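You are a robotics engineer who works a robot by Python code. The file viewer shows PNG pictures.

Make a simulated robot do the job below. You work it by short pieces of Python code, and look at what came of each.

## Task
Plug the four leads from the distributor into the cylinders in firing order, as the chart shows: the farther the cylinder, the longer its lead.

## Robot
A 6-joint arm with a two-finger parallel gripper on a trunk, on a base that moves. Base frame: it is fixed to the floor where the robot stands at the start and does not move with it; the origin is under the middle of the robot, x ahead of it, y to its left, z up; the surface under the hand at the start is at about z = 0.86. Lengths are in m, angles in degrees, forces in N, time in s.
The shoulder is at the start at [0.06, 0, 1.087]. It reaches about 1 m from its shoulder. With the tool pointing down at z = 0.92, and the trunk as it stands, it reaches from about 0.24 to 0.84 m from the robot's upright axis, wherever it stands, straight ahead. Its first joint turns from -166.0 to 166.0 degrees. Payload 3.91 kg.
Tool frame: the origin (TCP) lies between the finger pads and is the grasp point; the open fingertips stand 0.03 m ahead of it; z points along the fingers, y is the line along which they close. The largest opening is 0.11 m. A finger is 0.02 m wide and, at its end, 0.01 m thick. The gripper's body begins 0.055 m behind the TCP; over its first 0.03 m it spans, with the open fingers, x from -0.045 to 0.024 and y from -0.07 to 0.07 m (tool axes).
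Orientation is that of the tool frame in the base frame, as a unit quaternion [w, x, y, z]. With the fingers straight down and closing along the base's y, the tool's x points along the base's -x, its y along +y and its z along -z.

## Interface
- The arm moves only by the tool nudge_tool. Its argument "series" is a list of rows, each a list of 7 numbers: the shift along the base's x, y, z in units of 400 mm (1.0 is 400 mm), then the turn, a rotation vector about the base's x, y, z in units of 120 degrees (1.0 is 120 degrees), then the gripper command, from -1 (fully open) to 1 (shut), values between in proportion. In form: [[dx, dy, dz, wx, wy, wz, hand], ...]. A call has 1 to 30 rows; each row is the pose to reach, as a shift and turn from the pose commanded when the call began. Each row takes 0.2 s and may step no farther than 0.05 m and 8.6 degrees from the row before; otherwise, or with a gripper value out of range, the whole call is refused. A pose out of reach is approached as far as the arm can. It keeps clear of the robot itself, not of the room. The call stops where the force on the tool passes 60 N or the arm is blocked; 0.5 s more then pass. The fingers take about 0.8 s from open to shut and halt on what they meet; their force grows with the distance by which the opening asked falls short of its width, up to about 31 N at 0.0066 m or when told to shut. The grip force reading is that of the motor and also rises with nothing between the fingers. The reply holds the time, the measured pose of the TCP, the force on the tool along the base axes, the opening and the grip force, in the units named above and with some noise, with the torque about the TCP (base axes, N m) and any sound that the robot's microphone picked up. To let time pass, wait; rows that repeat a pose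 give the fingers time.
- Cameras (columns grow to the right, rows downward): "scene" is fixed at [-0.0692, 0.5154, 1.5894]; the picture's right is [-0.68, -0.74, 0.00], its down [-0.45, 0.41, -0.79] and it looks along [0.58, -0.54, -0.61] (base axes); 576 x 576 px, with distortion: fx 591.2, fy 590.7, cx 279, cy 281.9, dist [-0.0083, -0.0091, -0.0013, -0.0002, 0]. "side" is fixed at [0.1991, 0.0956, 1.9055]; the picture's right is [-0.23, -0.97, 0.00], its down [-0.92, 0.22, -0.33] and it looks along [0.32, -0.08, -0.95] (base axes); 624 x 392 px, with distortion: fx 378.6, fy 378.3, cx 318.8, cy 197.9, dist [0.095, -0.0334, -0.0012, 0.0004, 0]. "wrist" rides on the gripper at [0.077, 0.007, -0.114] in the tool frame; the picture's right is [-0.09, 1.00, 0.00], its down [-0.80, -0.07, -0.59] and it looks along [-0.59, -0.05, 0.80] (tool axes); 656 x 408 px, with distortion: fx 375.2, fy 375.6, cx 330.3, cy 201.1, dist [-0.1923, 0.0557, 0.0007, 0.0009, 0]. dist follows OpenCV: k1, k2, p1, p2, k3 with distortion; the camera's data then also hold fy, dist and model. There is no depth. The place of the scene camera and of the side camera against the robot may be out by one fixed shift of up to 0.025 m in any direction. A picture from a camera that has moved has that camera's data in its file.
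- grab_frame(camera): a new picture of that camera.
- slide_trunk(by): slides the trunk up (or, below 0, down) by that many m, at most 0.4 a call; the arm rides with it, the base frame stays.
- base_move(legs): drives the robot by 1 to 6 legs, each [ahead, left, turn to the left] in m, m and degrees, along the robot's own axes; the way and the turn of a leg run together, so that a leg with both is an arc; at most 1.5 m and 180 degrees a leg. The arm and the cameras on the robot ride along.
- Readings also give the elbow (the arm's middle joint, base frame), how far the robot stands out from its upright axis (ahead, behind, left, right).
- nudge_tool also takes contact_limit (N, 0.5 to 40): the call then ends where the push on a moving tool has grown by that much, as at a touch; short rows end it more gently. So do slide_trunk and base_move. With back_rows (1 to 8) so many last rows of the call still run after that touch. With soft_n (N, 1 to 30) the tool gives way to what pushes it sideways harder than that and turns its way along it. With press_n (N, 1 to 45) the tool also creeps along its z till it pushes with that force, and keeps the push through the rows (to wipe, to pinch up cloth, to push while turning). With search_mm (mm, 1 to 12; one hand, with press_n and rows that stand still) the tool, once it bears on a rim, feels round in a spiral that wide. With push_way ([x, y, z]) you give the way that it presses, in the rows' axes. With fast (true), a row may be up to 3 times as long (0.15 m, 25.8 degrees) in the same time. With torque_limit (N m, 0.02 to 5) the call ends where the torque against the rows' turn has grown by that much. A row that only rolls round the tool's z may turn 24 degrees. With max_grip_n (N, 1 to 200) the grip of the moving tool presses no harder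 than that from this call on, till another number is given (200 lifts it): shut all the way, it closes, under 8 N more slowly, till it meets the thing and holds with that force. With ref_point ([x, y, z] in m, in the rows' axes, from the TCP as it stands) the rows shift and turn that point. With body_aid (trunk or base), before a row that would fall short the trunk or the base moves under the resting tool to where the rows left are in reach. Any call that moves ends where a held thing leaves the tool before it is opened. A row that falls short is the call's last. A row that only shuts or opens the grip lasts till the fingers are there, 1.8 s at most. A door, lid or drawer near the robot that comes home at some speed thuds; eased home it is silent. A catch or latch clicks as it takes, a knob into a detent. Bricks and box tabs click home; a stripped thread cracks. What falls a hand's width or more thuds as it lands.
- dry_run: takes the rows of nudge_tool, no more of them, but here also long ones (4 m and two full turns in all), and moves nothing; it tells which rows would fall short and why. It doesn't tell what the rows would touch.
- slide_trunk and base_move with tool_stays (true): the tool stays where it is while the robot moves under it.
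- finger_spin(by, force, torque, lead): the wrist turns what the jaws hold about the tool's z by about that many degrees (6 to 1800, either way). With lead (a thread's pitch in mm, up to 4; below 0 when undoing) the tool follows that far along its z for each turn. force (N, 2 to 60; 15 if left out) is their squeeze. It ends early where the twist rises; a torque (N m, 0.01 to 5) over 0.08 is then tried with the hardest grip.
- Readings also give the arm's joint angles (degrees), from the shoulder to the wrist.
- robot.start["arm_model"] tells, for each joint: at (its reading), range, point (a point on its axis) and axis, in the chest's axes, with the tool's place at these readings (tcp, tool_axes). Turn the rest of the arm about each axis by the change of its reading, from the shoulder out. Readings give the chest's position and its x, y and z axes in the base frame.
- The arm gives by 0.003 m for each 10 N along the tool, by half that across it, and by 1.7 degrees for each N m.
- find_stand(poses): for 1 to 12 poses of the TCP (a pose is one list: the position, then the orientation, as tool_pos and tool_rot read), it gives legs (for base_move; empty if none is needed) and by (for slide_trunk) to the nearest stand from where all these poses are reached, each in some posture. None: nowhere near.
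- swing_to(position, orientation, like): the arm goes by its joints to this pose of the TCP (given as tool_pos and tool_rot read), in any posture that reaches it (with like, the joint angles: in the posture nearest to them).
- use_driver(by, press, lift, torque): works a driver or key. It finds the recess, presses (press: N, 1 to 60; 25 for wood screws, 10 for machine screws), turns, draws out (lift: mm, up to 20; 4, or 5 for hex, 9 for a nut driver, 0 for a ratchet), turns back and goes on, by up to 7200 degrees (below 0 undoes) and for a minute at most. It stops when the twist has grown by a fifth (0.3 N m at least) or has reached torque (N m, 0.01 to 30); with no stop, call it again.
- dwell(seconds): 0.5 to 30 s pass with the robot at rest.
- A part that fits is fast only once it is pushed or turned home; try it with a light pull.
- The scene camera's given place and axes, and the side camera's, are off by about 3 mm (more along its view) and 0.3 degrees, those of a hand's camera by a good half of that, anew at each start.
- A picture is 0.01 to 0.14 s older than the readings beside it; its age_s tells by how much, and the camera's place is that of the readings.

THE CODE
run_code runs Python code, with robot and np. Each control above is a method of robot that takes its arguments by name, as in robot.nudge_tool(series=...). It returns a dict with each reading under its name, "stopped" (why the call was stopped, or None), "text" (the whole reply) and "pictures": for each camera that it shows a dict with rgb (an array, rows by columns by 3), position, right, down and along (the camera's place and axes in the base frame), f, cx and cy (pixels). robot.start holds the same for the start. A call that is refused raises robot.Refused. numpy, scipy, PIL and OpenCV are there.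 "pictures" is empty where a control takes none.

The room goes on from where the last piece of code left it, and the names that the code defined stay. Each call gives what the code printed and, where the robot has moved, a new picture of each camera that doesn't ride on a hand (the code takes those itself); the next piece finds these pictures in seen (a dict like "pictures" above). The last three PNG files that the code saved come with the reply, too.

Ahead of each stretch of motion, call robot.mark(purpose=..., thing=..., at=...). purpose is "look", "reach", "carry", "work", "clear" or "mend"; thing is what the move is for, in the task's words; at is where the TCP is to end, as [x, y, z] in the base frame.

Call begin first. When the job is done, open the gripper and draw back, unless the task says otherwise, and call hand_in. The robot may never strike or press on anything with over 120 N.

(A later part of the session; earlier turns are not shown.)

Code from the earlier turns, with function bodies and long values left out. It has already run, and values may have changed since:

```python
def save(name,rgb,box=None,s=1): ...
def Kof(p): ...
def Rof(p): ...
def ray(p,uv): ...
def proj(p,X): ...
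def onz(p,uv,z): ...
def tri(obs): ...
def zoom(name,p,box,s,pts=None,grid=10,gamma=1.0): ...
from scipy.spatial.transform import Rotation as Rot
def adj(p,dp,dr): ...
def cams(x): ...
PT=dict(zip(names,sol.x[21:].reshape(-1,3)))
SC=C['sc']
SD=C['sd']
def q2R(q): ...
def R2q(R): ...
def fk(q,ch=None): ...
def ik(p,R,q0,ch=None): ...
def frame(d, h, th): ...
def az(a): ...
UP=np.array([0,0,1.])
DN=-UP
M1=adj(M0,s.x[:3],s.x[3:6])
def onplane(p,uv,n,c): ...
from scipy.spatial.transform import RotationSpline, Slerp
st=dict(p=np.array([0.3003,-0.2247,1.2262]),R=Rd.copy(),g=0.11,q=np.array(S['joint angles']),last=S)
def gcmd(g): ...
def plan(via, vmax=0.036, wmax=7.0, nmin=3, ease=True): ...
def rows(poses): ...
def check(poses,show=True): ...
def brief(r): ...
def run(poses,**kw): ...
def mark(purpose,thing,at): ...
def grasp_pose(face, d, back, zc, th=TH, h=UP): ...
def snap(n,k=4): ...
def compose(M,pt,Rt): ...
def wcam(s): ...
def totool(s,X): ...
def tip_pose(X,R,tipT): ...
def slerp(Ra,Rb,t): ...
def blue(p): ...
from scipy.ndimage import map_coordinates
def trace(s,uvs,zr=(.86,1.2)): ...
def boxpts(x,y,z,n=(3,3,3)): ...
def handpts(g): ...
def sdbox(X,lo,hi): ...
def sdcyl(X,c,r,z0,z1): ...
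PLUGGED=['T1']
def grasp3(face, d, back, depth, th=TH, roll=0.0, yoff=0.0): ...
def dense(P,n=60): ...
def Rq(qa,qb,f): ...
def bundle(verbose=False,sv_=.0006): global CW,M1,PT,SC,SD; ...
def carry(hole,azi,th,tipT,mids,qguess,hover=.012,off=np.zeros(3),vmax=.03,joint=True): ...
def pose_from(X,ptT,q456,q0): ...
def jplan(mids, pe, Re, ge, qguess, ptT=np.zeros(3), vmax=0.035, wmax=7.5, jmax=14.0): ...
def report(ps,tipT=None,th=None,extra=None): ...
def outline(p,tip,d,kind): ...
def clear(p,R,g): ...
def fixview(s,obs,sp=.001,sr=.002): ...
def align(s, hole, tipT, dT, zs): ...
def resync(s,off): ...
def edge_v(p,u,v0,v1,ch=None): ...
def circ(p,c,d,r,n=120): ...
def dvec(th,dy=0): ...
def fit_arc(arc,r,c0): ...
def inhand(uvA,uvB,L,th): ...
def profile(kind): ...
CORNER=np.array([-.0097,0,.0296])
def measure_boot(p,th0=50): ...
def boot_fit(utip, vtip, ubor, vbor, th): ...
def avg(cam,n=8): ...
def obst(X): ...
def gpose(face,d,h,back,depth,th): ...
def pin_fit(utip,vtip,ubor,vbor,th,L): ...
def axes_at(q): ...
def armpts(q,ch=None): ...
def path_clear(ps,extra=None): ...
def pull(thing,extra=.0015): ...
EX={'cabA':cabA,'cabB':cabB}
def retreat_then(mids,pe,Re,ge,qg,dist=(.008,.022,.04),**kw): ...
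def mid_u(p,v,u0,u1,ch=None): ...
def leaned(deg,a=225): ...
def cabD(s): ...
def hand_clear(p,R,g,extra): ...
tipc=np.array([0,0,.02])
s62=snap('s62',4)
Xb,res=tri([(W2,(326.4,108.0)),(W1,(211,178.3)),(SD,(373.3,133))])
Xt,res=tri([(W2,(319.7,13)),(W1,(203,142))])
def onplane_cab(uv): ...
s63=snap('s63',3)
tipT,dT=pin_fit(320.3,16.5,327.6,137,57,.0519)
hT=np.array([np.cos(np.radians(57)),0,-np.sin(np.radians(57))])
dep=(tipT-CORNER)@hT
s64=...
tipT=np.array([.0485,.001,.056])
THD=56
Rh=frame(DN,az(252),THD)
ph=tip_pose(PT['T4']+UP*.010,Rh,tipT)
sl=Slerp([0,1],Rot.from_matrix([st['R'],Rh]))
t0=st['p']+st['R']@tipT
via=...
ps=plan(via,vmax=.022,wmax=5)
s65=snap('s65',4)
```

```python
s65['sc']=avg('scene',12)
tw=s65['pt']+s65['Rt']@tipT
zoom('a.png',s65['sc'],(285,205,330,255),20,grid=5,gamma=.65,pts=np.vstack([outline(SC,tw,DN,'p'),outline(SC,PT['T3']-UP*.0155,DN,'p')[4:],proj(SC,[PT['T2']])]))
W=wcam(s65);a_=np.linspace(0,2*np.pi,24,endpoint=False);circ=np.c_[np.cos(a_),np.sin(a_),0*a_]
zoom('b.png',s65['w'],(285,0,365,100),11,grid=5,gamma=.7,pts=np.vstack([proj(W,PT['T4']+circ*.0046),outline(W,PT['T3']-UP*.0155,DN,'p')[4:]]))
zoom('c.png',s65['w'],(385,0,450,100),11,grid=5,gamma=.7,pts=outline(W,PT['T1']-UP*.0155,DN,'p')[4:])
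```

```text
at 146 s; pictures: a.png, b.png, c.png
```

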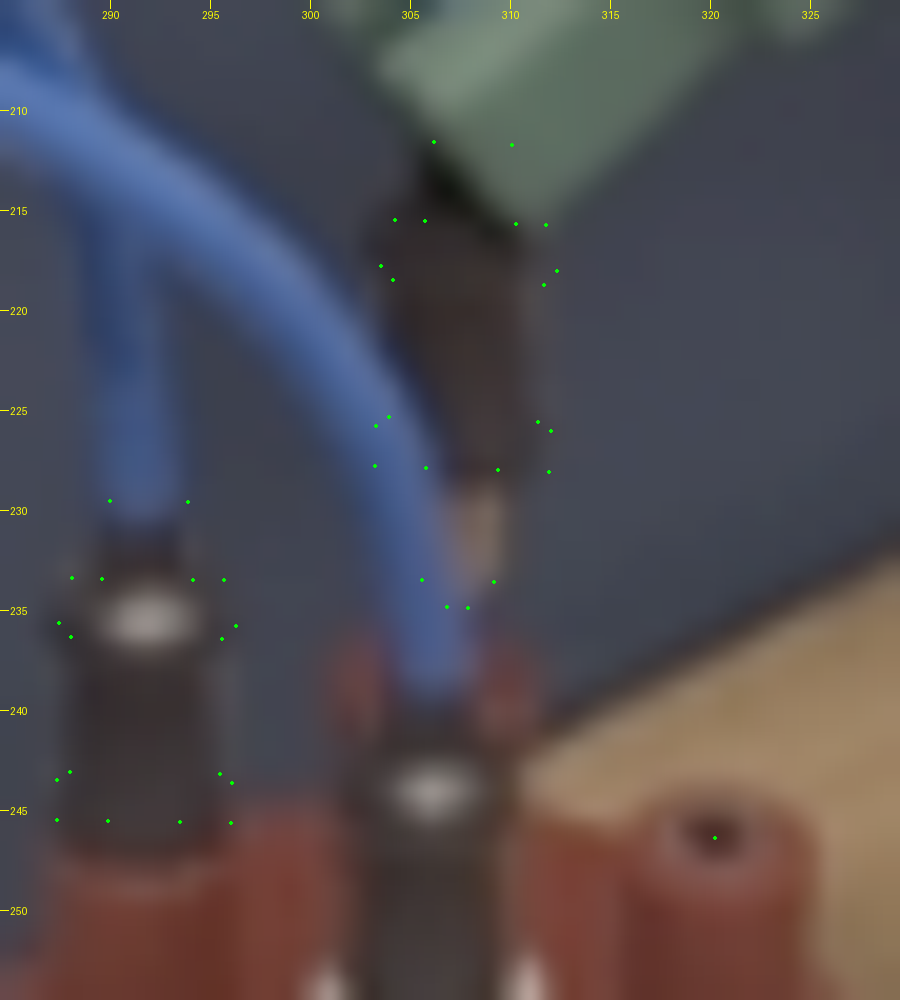

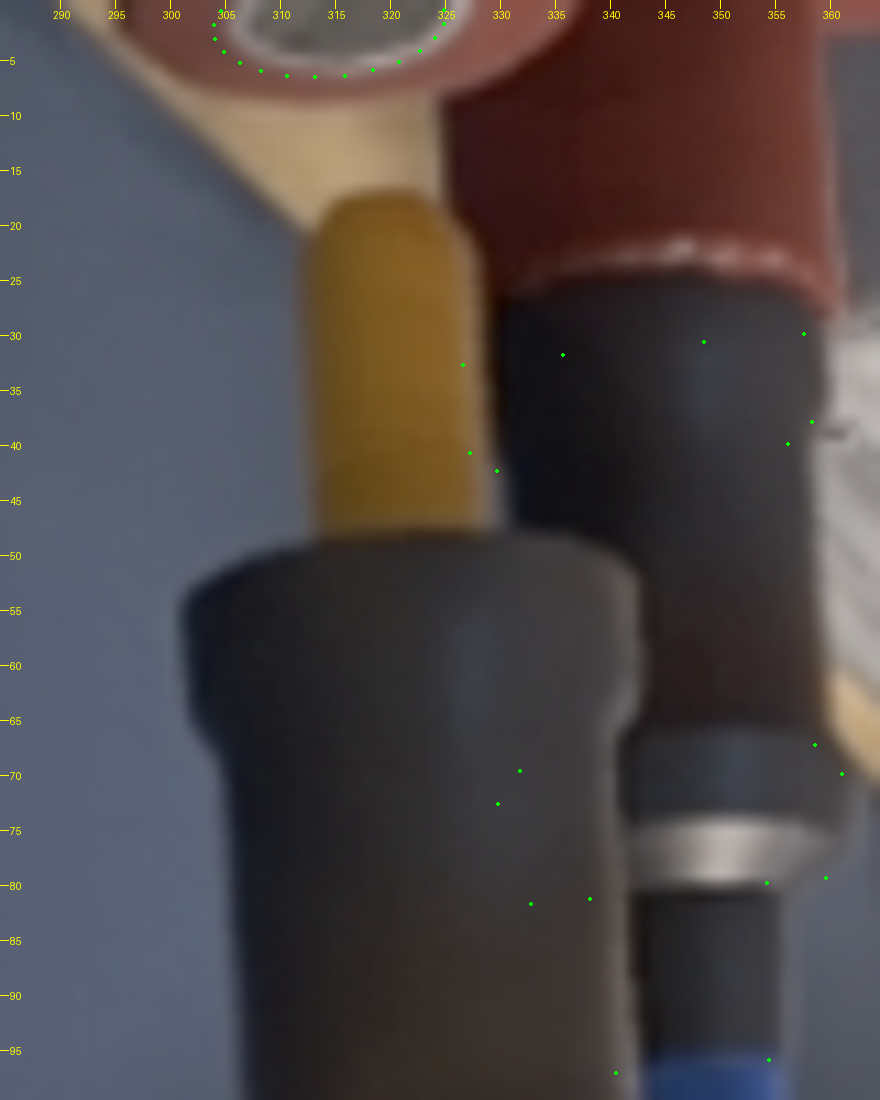

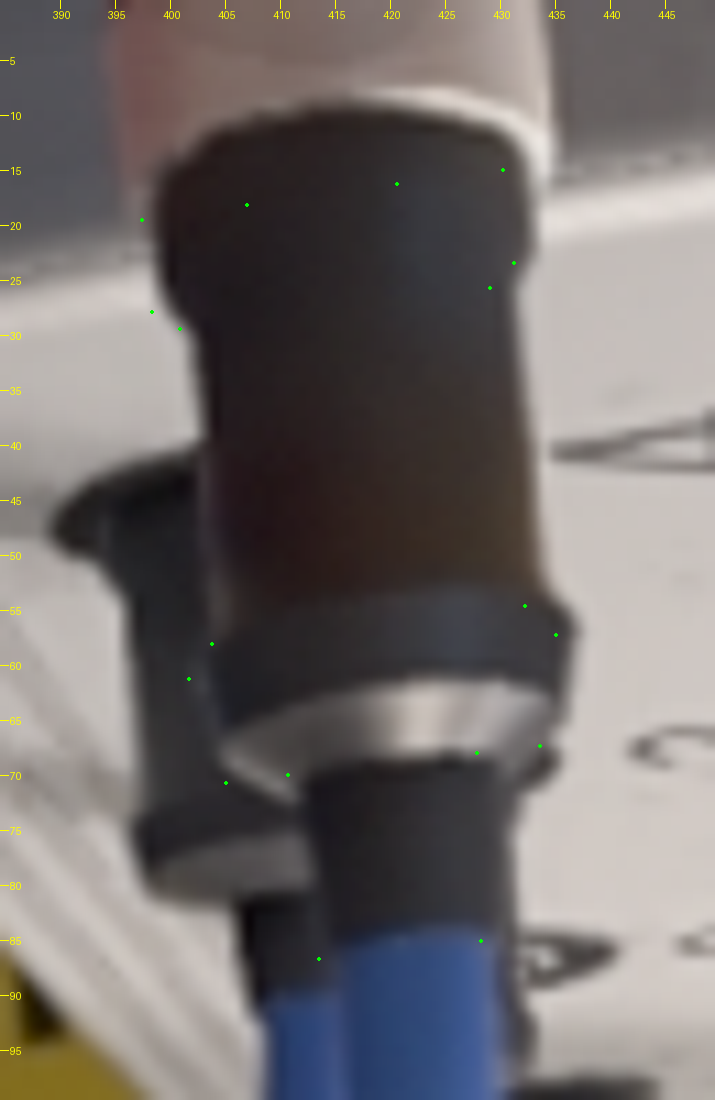

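```python
f65=fixview(s65,{'T4':(316.1,1.2),'T1':(415.5,16.9),'T3':(343.7,30.8)})
def edge_u(p,v,u0,u1,hw=1,ch=None):
    im=p['rgb'].astype(float)[v-hw:v+hw+1].mean(0);us=np.arange(u0,u1,.05)
    g=np.linalg.norm(np.array([map_coordinates(im[:,c],[us+.5],order=3)-map_coordinates(im[:,c],[us-.5],order=3) for c in range(3)]),axis=0)
    return us[g.argmax()]
for nm,s,rows_ in(('s64',s64,[(30,309,316,325,333),(40,309,317,326,334),(57,298,306,339,347),(72,302,310,336,345),(95,304,312,338,346),(105,302,309,341,349)]),
                  ('s62',s62,[(25,310,317,323,331),(46,302,309,334,342),(58,305,312,333,341),(72,306,313,334,342),(82,305,312,337,345)]),
                  ('T1',s65,[(19,395,402,429,436),(32,399,406,428,435),(38,400,406,429,436)])):
    print(nm,[(v,round(edge_u(s['w'],v,a,b),2),round(edge_u(s['w'],v,c,d)-edge_u(s['w'],v,a,b),2)) for v,a,b,c,d in rows_])
sc=s65['sc']
print('scene held: right edges',[(v,round(edge_u(sc,v,309,313.5,0),2)) for v in range(216,234)])
print('scene held: left',[(v,round(edge_u(sc,v,301,305.5,0),2)) for v in range(214,219)])
print('scene T3 edges',[(v,round(edge_u(sc,v,285.5,290,0),2),round(edge_u(sc,v,293.5,298,0),2)) for v in range(235,245)])
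for th in(55,57,59,61):
    a,b=pin_fit(319.6,16.8,327.3,136.6,th,.0519);tw=f65['pt']+f65['Rt']@a;dw=f65['Rt']@b
    o=outline(SC,tw,dw,'p');ow=outline(M1,a,b,'p')
    print(th,a.round(4),'scene pin',o[2:6].round(1).tolist(),'body',o[10:14].round(1).tolist(),'wrist widths',[round(float(np.linalg.norm(ow[i]-ow[i+1])),2) for i in(2,4,8,10,12,14)])
print('T3 model',outline(SC,PT['T3']-UP*.0155,DN,'p')[10:14].round(1).tolist())
ow=outline(wcam(f65),PT['T1']-UP*.0155,DN,'p');print('T1 model widths',[(round(float(np.linalg.norm(ow[i]-ow[i+1])),2),round(ow[i][1],1)) for i in(6,8,10,12,14)])
```

```text
view fix mm [ 0.8 -0.   0. ] deg [-0.   -0.02 -0.02] res [ 0.1  0.  -0.1 -0.1 -0.1  0. ]
s64 [(30, np.float64(312.4), np.float64(16.6)), (40, np.float64(313.3), np.float64(16.35)), (57, np.float64(301.6), np.float64(40.35)), (72, np.float64(305.45), np.float64(34.75)), (95, np.float64(304.55), np.float64(36.8)), (105, np.float64(305.0), np.float64(39.65))]
s62 [(25, np.float64(313.55), np.float64(13.55)), (46, np.float64(305.5), np.float64(31.95)), (58, np.float64(308.5), np.float64(27.85)), (72, np.float64(309.55), np.float64(27.7)), (82, np.float64(308.5), np.float64(31.85))]
T1 [(19, np.float64(398.35), np.float64(34.9)), (32, np.float64(401.8), np.float64(30.3)), (38, np.float64(402.6), np.float64(30.2))]
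scene held: right edges [(216, np.float64(310.45)), (217, np.float64(310.7)), (218, np.float64(310.65)), (219, np.float64(310.4)), (220, np.float64(310.45)), (221, np.float64(310.5)), (222, np.float64(310.65)), (223, np.float64(310.75)), (224, np.float64(310.95)), (225, np.float64(311.25)), (226, np.float64(311.55)), (227, np.float64(311.5)), (228, np.float64(311.25)), (229, np.float64(309.6)), (230, np.float64(309.6)), (231, np.float64(309.55)), (232, np.float64(309.5)), (233, np.float64(309.45))]
scene held: left [(214, np.float64(305.35)), (215, np.float64(303.55)), (216, np.float64(302.5)), (217, np.float64(302.6)), (218, np.float64(301.0))]
scene T3 edges [(235, np.float64(289.95), np.float64(293.55)), (236, np.float64(289.95), np.float64(293.5)), (237, np.float64(289.95), np.float64(293.5)), (238, np.float64(287.7), np.float64(294.9)), (239, np.float64(287.85), np.float64(294.9)), (240, np.float64(287.7), np.float64(295.1)), (241, np.float64(287.65), np.float64(295.25)), (242, np.float64(287.65), np.float64(295.35)), (243, np.float64(287.65), np.float64(295.4)), (244, np.float64(287.55), np.float64(295.55))]
55 [0.0484 0.0006 0.0541] scene pin [[306.0, 232.5], [309.6, 232.6], [306.2, 226.8], [309.8, 227.0]] body [[304.4, 224.3], [311.9, 224.6], [304.7, 217.4], [312.2, 217.7]] wrist widths [16.05, 16.22, 39.24, 33.53, 33.84, 39.66]
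57 [0.0483 0.0006 0.0552] scene pin [[305.5, 232.9], [309.1, 232.9], [305.5, 227.3], [309.1, 227.3]] body [[303.6, 224.8], [311.1, 224.8], [303.7, 218.0], [311.2, 218.0]] wrist widths [15.94, 16.07, 38.84, 33.18, 33.37, 39.1]
59 [0.0482 0.0005 0.056 ] scene pin [[305.1, 233.2], [308.6, 233.1], [304.9, 227.7], [308.5, 227.6]] body [[302.9, 225.3], [310.4, 225.0], [302.7, 218.5], [310.2, 218.3]] wrist widths [15.85, 15.94, 38.49, 32.87, 32.95, 38.59]
61 [0.0481 0.0005 0.0566] scene pin [[304.7, 233.5], [308.3, 233.2], [304.4, 228.0], [308.0, 227.8]] body [[302.3, 225.7], [309.7, 225.2], [301.8, 219.0], [309.3, 218.5]] wrist widths [15.79, 15.83, 38.19, 32.61, 32.58, 38.15]
T3 model [[288.0, 243.1], [295.5, 243.2], [288.1, 236.4], [295.6, 236.5]]
T1 model widths [(33.18, np.float64(14.6)), (33.28, np.float64(23.1)), (28.43, np.float64(25.3)), (28.69, np.float64(54.2)), (33.63, np.float64(56.9))]
at 146 s; pictures: none, as the robot has not moved
```

```python
tipT=np.array([.0483,.0006,.0551]);_,dT=pin_fit(319.6,16.8,327.3,136.6,57.5,.0519)
ps=align(f65,PT['T4'],tipT,dT,[.006,.004,.002,0,-.002,-.004])
mark('carry','shortest lead, pin into the tower for cylinder 4',ps[-1][0])
r=run(ps,contact_limit=4)
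s66=snap('s66',3)
zoom('a.png',s66['w'],(270,0,390,160),6,grid=10,gamma=.7)
```

```text
tip - hole mm [-1.3 -1.6  8.8] lean deg [ 1.4 -0.9  0. ]
t 147.2 stop None pos [0.5832, -0.1607, 1.0396] err mm [ 2.   1.  -0.8] deg [0.11 0.46 0.01] F [0.7, 0.1, 0.5] T [-0.05, 0.0, -0.01] gap 0.0065 gf 31.0 q [31.0, 49.2, 0.0, 67.4, 55.4, 85.9, -119.2]
  > joints allow a turn about the tool's z of: [290.0, -50.0]
cam-implied tool - cmd: mm [ 0.  -0.3  0.7] deg [-0.02  0.46 -0.03]
at 147 s; pictures: scene, side, a.png
```

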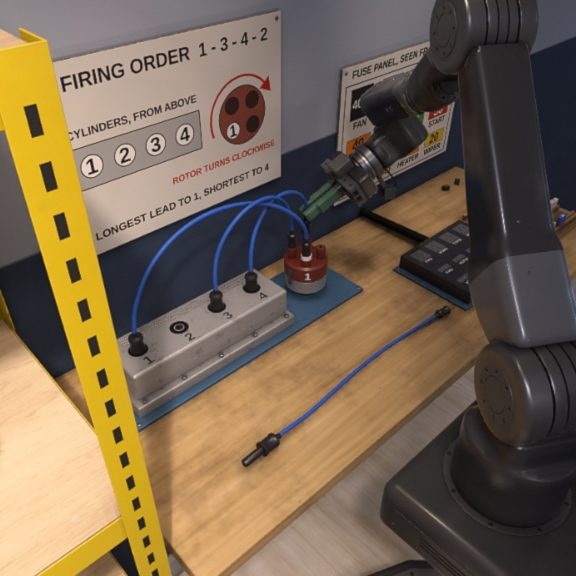

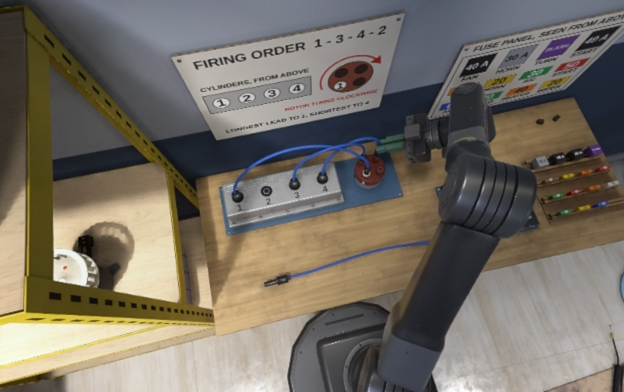

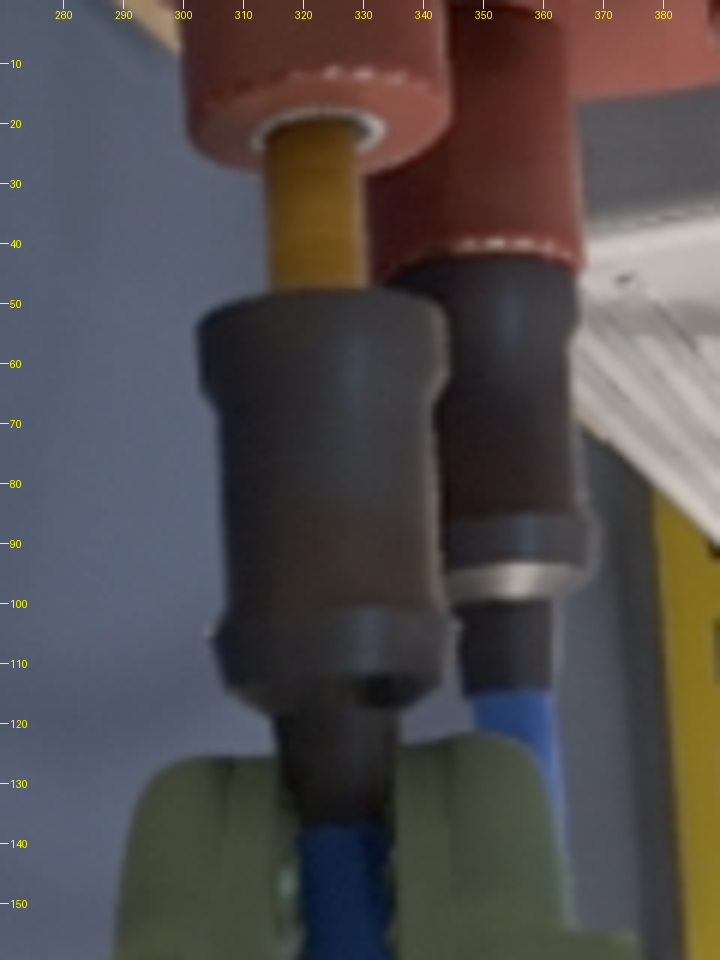

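```python
p0=st['p']+st['R'][:,1]*.0007
ps=[(p0-UP*z,st['R'],0.) for z in(.002,.005,.008,.011,.013,.015,.0165,.018,.018)]
mark('work','shortest lead, press the pin home',ps[-1][0])
r=run(ps,contact_limit=20)
s67=snap('s67',3)
zoom('a.png',s67['w'],(270,0,390,160),6,grid=10,gamma=.7)
print(r['text'][:400])
```

```text
t 149.4 stop None pos [0.5809, -0.1618, 1.0265] err mm [ 0.4 -0.3  4.1] deg [ 0.67 -0.15  0.1 ] F [0.1, 0.1, 12.9] T [0.22, -0.03, -0.01] gap 0.0065 gf 31.2 q [31.3, 50.7, 0.0, 67.7, 56.1, 85.5, -121.3]
  > joints allow a turn about the tool's z of: [290.0, -50.0]
cam-implied tool - cmd: mm [-1.4 -1.5  5.2] deg [ 0.57 -0.16  0.17]
time: 149.4
tool_pos: [0.5809, -0.1618, 1.0265]
tool_rot: [0.395, -0.515, 0.705, 0.284]
contact_force: [0.1, 0.1, 12.9]
ft_torque: [0.22, -0.03, -0.01]
finger_gap: 0.0065
gripper_force: 31.2
joint angles: [31.3, 50.7, 0.0, 67.7, 56.1, 85.5, -121.3]
elbow: [0.3161, -0.1575, 1.3972]
joints allow a turn about the tool's z of: [290.0, -50.0]
trunk travel left (down, up): [-0.502, 0.038]
robot x, y, he
at 149 s; pictures: scene, side, a.png
```

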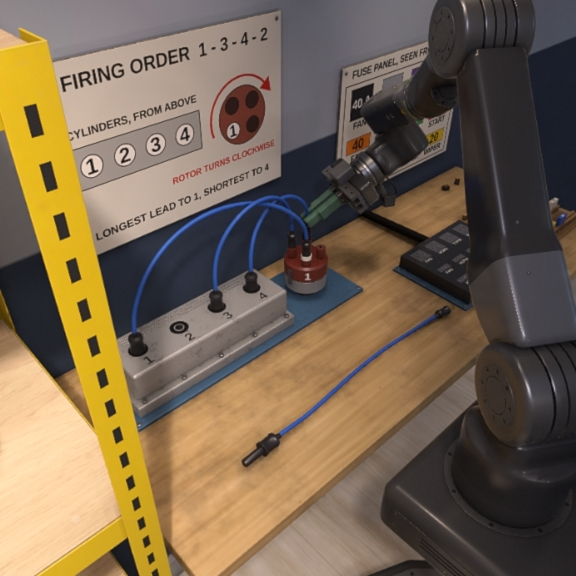

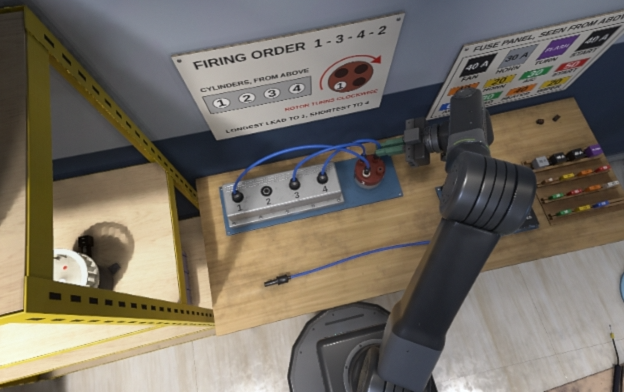

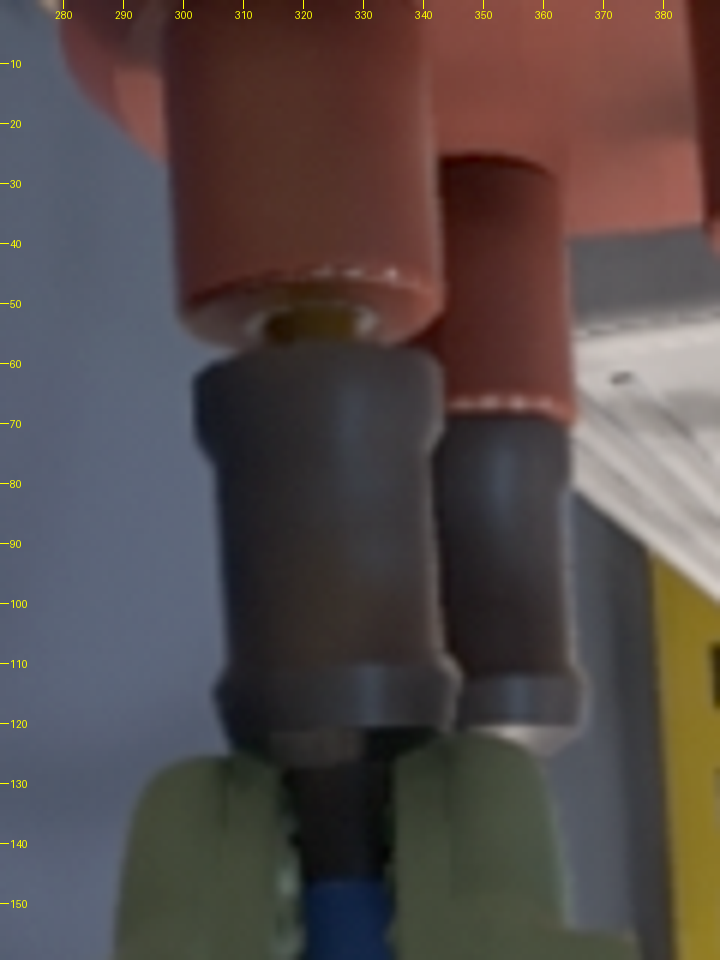

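```python
p0=st['p'].copy()
ps=[(p0-UP*z,st['R'],0.) for z in(.0015,.003,.0045,.0055,.0055)]
mark('work','shortest lead, press the pin home',ps[-1][0])
r=run(ps,contact_limit=14)
s68=snap('s68',3)
zoom('a.png',s68['w'],(270,0,390,160),6,grid=10,gamma=.7)
print(r['text'][:200]); print([l for l in r['text'].split('\n') if 'heard' in l])
```

```text
t 150.9 stop None pos [0.5801, -0.1614, 1.0223] err mm [-0.4  0.1  5.4] deg [ 0.81 -0.17  0.11] F [1.0, -0.7, 16.8] T [0.29, -0.11, -0.02] gap 0.0065 gf 31.0 q [31.4, 51.1, 0.0, 67.9, 56.2, 85.2, -121.7]
  > joints allow a turn about the tool's z of: [290.0, -50.0]
  > heard: snap
cam-implied tool - cmd: mm [-1.2 -1.   5.8] deg [ 0.69 -0.29  0.16]
time: 150.9
tool_pos: [0.5801, -0.1614, 1.0223]
tool_rot: [0.396, -0.515, 0.705, 0.285]
contact_force: [1.0, -0.7, 16.8]
ft_torque: [0.29, -0.11, -0.02]
finger_gap: 0.0065
gripper_force: 31.0
joint an
['heard: snap']
at 151 s; pictures: scene, side, a.png
```

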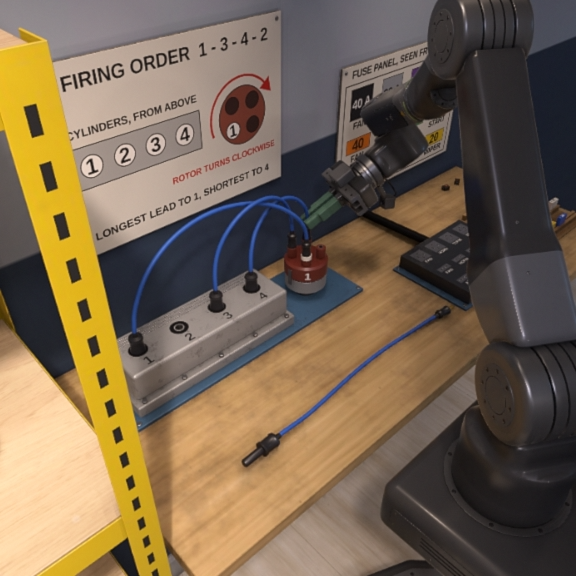

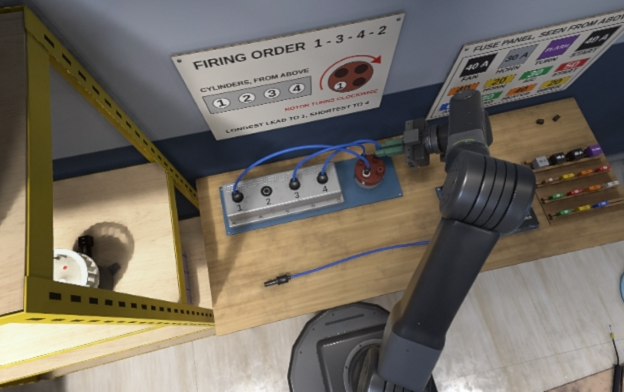

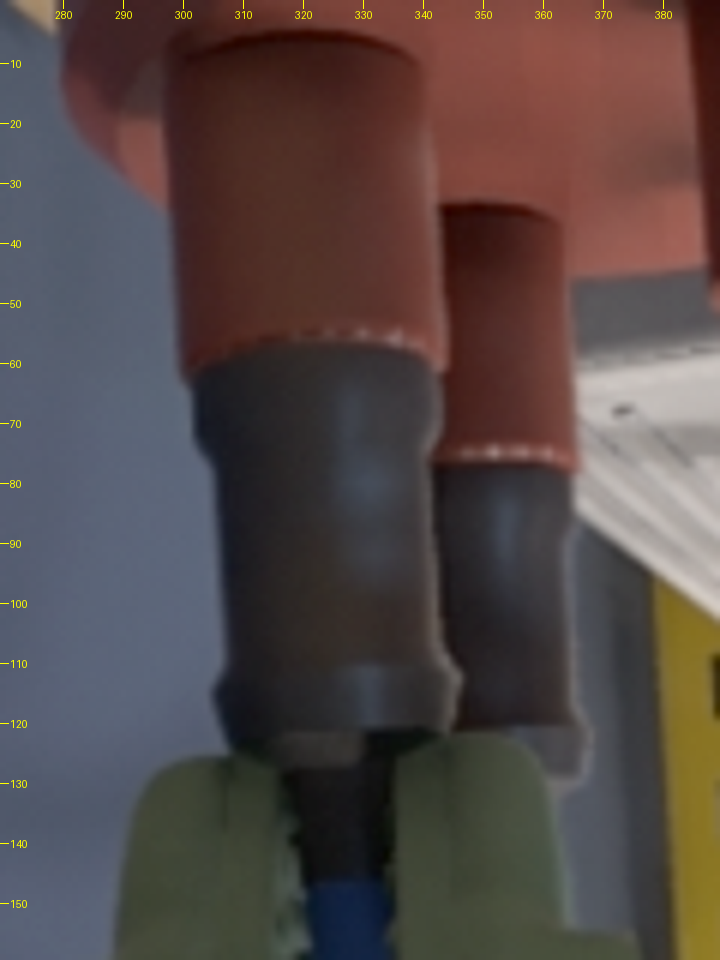

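```python
r=pull('shortest lead, pin',extra=.0012)
s69=snap('s69',2)
zoom('a.png',s69['w'],(270,0,390,160),4,grid=10,gamma=.7)
if r['contact_force'][2]<0.5:
    mark('clear','shortest lead, pin in its tower',st['p'])
    r=run([(st['p'],st['R'],.02)])
    s70=snap('s70',3)
    zoom('b.png',s70['w'],(230,0,450,250),4,grid=10,gamma=.7)
    zoom('c.png',s70['sc'],(110,160,350,370),4,grid=10,gamma=.8)
```

```text
t 151.6 stop None pos [0.5812, -0.1614, 1.024] err mm [0.7 0.1 0. ] deg [0.31 0.1  0.12] F [-1.4, -0.3, 5.3] T [0.08, 0.0, -0.02] gap 0.0065 gf 30.8 q [31.2, 50.7, 0.0, 67.8, 55.8, 85.2, -121.1]
  > joints allow a turn about the tool's z of: [290.0, -50.0]
cam-implied tool - cmd: mm [-0.8 -1.6  0.5] deg [0.28 0.09 0.21]
at 152 s; pictures: scene, side, a.png
```

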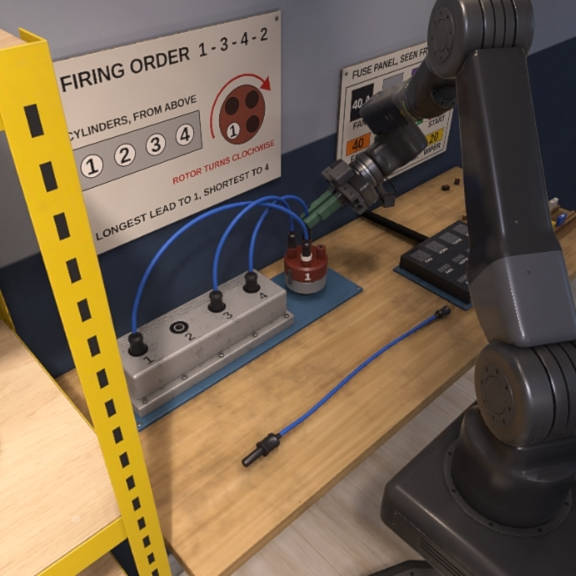

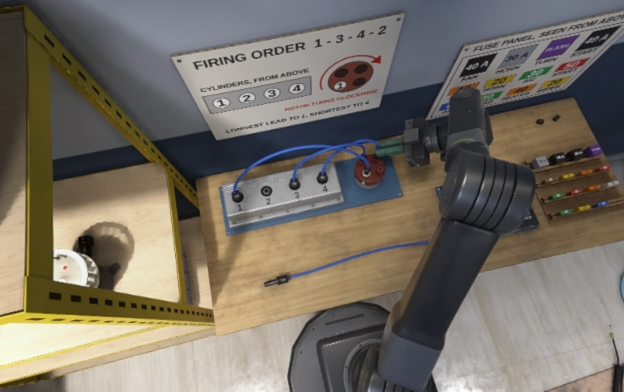

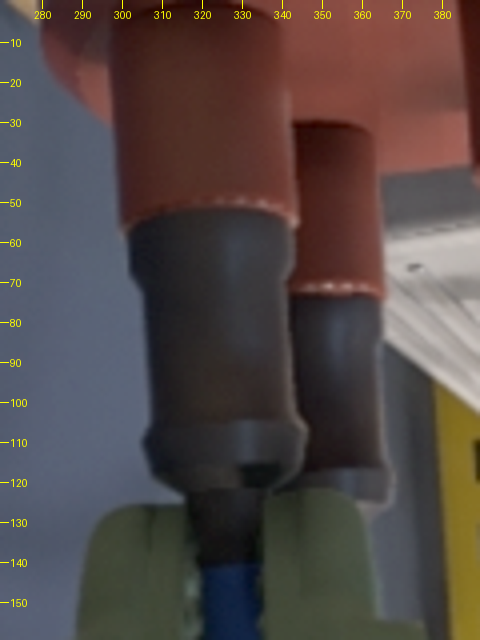

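```python
p0=st['p'].copy()
r=run([(p0+UP*z,st['R'],0.) for z in(.0025,.0045,.0045)])
s69=snap('s69',2)
zoom('a.png',s69['w'],(270,0,390,160),4,grid=10,gamma=.7)
if r['contact_force'][2]<1.0:
    mark('clear','shortest lead, pin in its tower',st['p'])
    r=run([(st['p'],st['R'],.02)])
    s70=snap('s70',3)
    zoom('b.png',s70['w'],(230,0,450,250),4,grid=10,gamma=.7)
    zoom('c.png',s70['sc'],(110,160,350,370),4,grid=10,gamma=.8)
```

```text
t 152.3 stop None pos [0.5805, -0.1617, 1.0278] err mm [-0.  -0.2 -0.7] deg [0.1  0.38 0.15] F [-1.1, 0.0, -2.1] T [-0.08, 0.06, 0.01] gap 0.0065 gf 31.2 q [31.1, 50.4, 0.0, 67.8, 55.5, 85.2, -120.7]
  > joints allow a turn about the tool's z of: [290.0, -50.0]
cam-implied tool - cmd: mm [-0.5 -0.7 -1.9] deg [-0.02  0.28  0.24]
t 153.3 stop None pos [0.5831, -0.1614, 1.0284] err mm [ 2.6  0.1 -0.1] deg [0.18 0.44 0.2 ] F [-0.6, 0.2, -0.6] T [0.02, -0.01, 0.03] gap 0.0202 gf 0.1 q [31.0, 50.3, 0.0, 67.6, 55.5, 85.3, -120.4]
  > mean force: [-0.89, 0.22, -1.55]
  > joints allow a turn about the tool's z of: [290.0, -50.0]
cam-implied tool - cmd: mm [ 0.2 -0.6  0.5] deg [0.05 0.2  0.19]
at 153 s; pictures: scene, side, a.png, b.png, c.png
```

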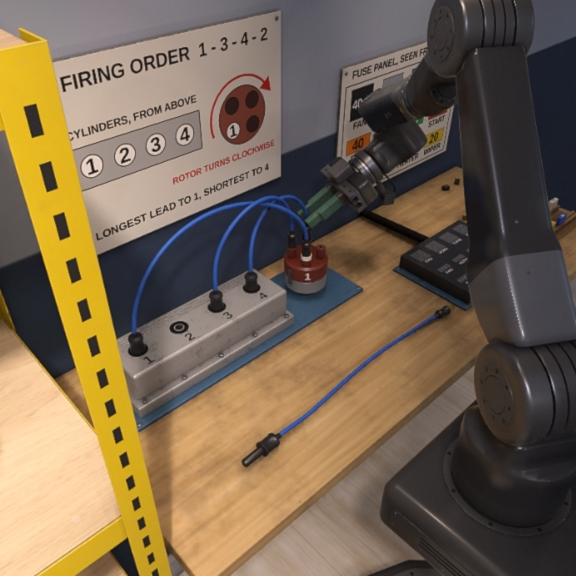

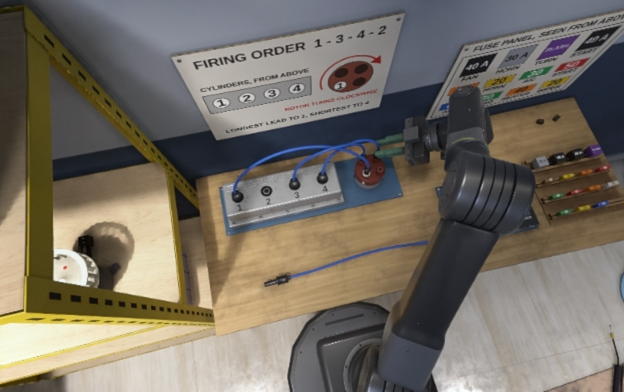

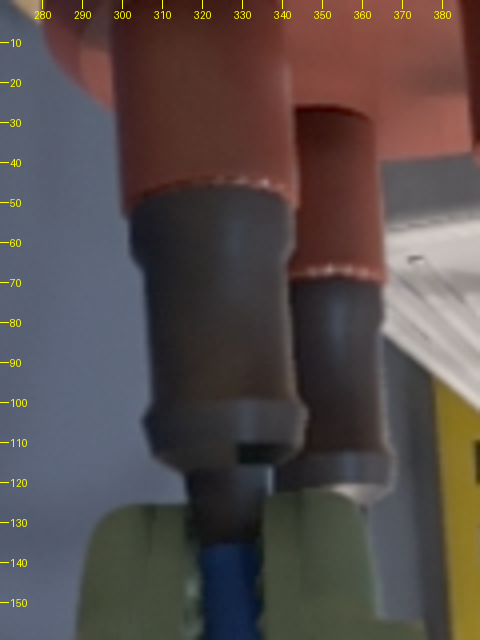

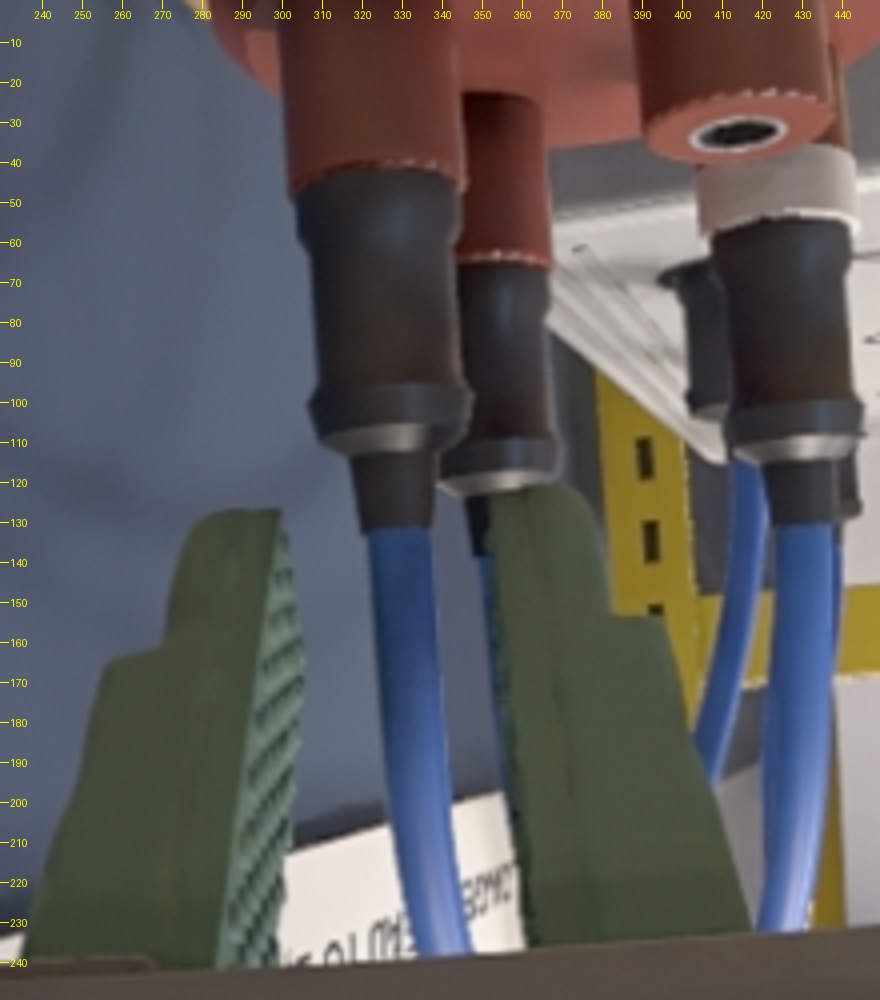

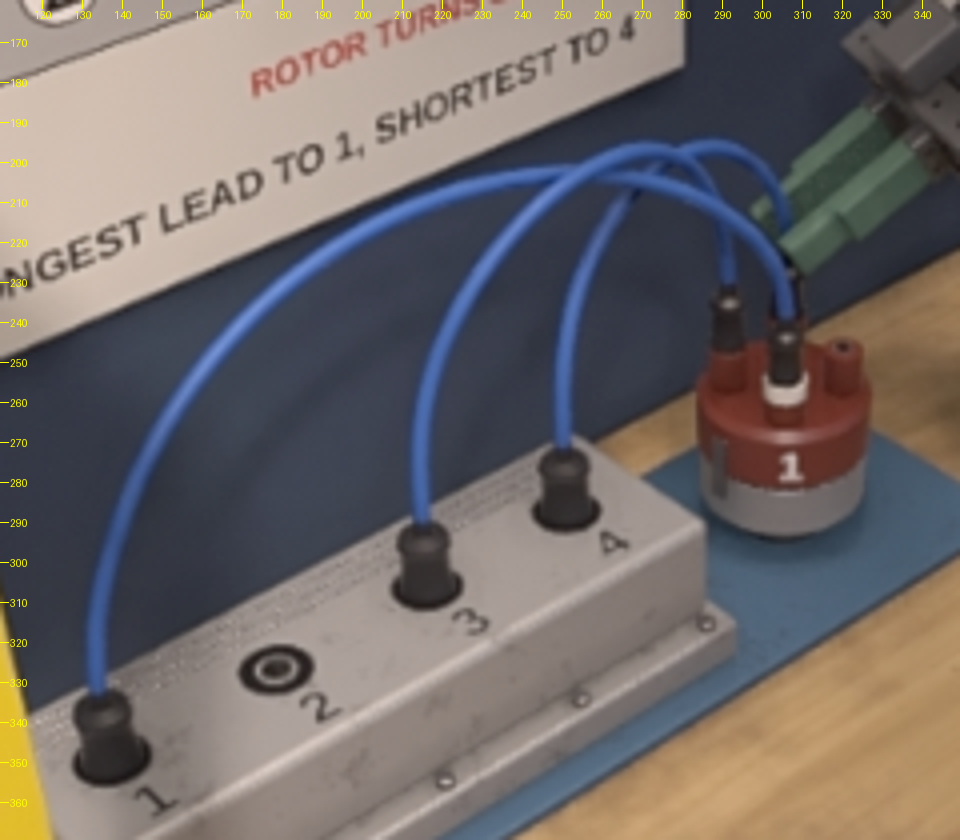

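```python
PLUGGED.append('T4')
trace(s70,[(250.5,255),(253,237),(260,221),(276,200),(287,196),(297,199),(304,207)],(.95,1.15))
ch=np.array(st['last']['chest position'])
tipB=np.array([.0368,0,.0553])
for a in(155,160,165,170):
    R=frame(DN,az(a),49.3)
    for z in(.008,-.035):
        p=tip_pose(PT['C2']+UP*z,R,tipB);q,c=ik(p,R,np.array([10,40,0,110,-125,35,160.]),ch);A=armpts(q,ch)
        print(a,z,q.round(),round(c,4),'arm ymax',A[:,1].max().round(3),{k:(v[0],int(v[1]*1000)) for k,v in hand_clear(p,R,.021,{k:EX[k] for k in('cabA','cabB')}).items()})
```

```text
(250.5, 255) [[0.574, 0.005, 1.009]]
(253, 237) [[0.624, -0.043, 1.001], [0.574, -0.002, 1.043]]
(260, 221) [[0.6, -0.04, 1.047], [0.53, 0.02, 1.104]]
(276, 200) [[0.585, -0.064, 1.086], [0.561, -0.043, 1.104]]
(287, 196) [[0.59, -0.095, 1.08], [0.547, -0.055, 1.113]]
(297, 199) [[0.589, -0.12, 1.065], [0.539, -0.07, 1.105]]
(304, 207) [[0.587, -0.136, 1.043], [0.535, -0.083, 1.086]]
155 0.008 [-35.  39.   0. 111. -90.  41. 138.] 0.0 arm ymax 0.309 {'f': ('cabA', 21), 'b': ('cabA', 24)}
155 -0.035 [-34.  44.   0. 112. -98.  41. 148.] 0.0 arm ymax 0.311 {'f': ('cover', 1), 'b': ('cabA', 10)}
160 0.008 [-32.  38.   0. 113. -98.  37. 140.] 0.0 arm ymax 0.297 {'f': ('cabA', 24), 'b': ('cabA', 27)}
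160 -0.035 [ -31.   43.    0.  114. -107.   38.  150.] 0.0 arm ymax 0.298 {'f': ('cover', 1), 'b': ('cabA', 14)}
165 0.008 [ -30.   37.    0.  115. -107.   34.  143.] 0.0 arm ymax 0.283 {'f': ('cabA', 26), 'b': ('cabA', 29)}
165 -0.035 [ -28.   43.    0.  115. -117.   35.  153.] 0.0 arm ymax 0.283 {'f': ('cover', 1), 'b': ('cabA', 18)}
170 0.008 [ -26.   36.    0.  116. -117.   30.  146.] 0.0 arm ymax 0.269 {'f': ('cabA', 28), 'b': ('cabA', 32)}
170 -0.035 [ -25.   42.    0.  116. -127.   33.  157.] 0.0 arm ymax 0.267 {'f': ('cover', 1), 'b': ('cabA', 23)}
at 153 s; pictures: none, as the robot has not moved
```

```python
EX['cabD']=dense(np.array([[.568,.012,.983],[.571,.006,1.012],[.574,-.004,1.045],[.580,-.03,1.075],[.587,-.066,1.086],[.591,-.095,1.08],[.59,-.12,1.065],[.587,-.136,1.043],[.586,-.143,1.008]]),60)
dC=PT['Cbt']-PT['Cb'];dC[2]=0;dC/=np.linalg.norm(dC)
face=PT['Cbt']-dC*.035
pg,Rg=grasp_pose(face,dC,.0178,.8607,50);ppre=pg+UP*.045
ps=retreat_then([(np.array([.50,-.185,1.045]),.12,.026),(np.array([.41,-.08,1.02]),.45,.035),(np.array([.35,.10,.965]),.87,.038)],ppre-dC*.006,Rg,.038,[-10,35,0,120,85,38,30],ptT=tipc,dist=(.008,.022,.036),vmax=.04)
report(ps,extra=EX)
Q=check(ps,False);print(np.c_[[p+R@tipc for p,R,g in ps],Q[:,4:].round(),[R[2,2] for p,R,g in ps]][::2])
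```

```text
29 rows; q min [ -10.   26.    0.   66.   54.   43. -121.] max [ 43.  50.   0. 120.  68.  89.  40.] end [-10.  36.   0. 117.  68.  43.  40.] max step [7. 3. 0. 4. 1. 3. 9.]
wrist min [ 0.2972 -0.3588  1.0916] max [0.5241 0.0244 1.1649]
closest [('f:cabD', 5, 0), ('f:plugT4', 7, 0), ('f:cabB', 30, 0), ('f:plugT3', 31, 0), ('f:cabA', 35, 0), ('f:plugT1', 36, 0), ('f:T4', 37, 0), ('f:T2', 38, 0)]
[[   0.5837   -0.1519    1.022    55.       86.     -121.       -0.5363]
 [   0.5763   -0.1743    1.037    54.       89.     -120.       -0.5363]
 [   0.5548   -0.1805    1.0404   55.       88.     -116.       -0.5337]
 [   0.5169   -0.1848    1.0444   56.       85.     -106.       -0.5318]
 [   0.4883   -0.183     1.0445   56.       82.      -96.       -0.5348]
 [   0.4651   -0.1675    1.041    57.       79.      -85.       -0.5408]
 [   0.4449   -0.1424    1.0352   58.       75.      -73.       -0.5502]
 [   0.4268   -0.112     1.028    60.       72.      -61.       -0.5641]
 [   0.4103   -0.0806    1.0202   61.       68.      -48.       -0.5826]
 [   0.3952   -0.0482    1.0119   62.       64.      -34.       -0.6059]
 [   0.381    -0.0104    1.0021   63.       60.      -20.       -0.6339]
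 [   0.3672    0.0334    0.9895   65.       55.       -3.       -0.6667]
 [   0.3538    0.0839    0.9718   66.       50.       14.       -0.7041]
 [   0.3417    0.1394    0.9417   68.       45.       32.       -0.7449]
 [   0.3368    0.1691    0.9193   68.       43.       40.       -0.766 ]]
at 153 s; pictures: none, as the robot has not moved
```

```python
mark('clear','shortest lead, pin in its tower',ps[2][0])
mark('reach','second longest lead, boot',pg)
r=run(ps)
s71=snap('s71',4)
W=wcam(s71)
zoom('a.png',s71['w'],(230,0,430,240),4,pts=outline(W,PT['Cbt'],(PT['Cbt']-PT['Cb'])/np.linalg.norm(PT['Cbt']-PT['Cb']),'b'),grid=10,gamma=.7)
zoom('b.png',s71['w'],(0,0,656,408),2,grid=50,gamma=.8,pts=proj(W,[PT[k] for k in('b1','b2','b3','sNL')]))
```

```text
t 160.1 stop None pos [0.3353, 0.1559, 0.934] err mm [-1.7 -0.3 -0.6] deg [-0.23 -0.2  -0.11] F [-0.4, 1.1, 1.0] T [-0.02, 0.0, 0.0] gap 0.0373 gf 0.0 q [-10.0, 36.2, 0.0, 117.1, 68.4, 42.8, 40.3]
  > joints allow a turn about the tool's z of: [130.0, -210.0]
cam-implied tool - cmd: mm [-2.4 -1.3 -0.5] deg [-0.11 -0.2  -0.07]
at 160 s; pictures: scene, side, a.png, b.png
```

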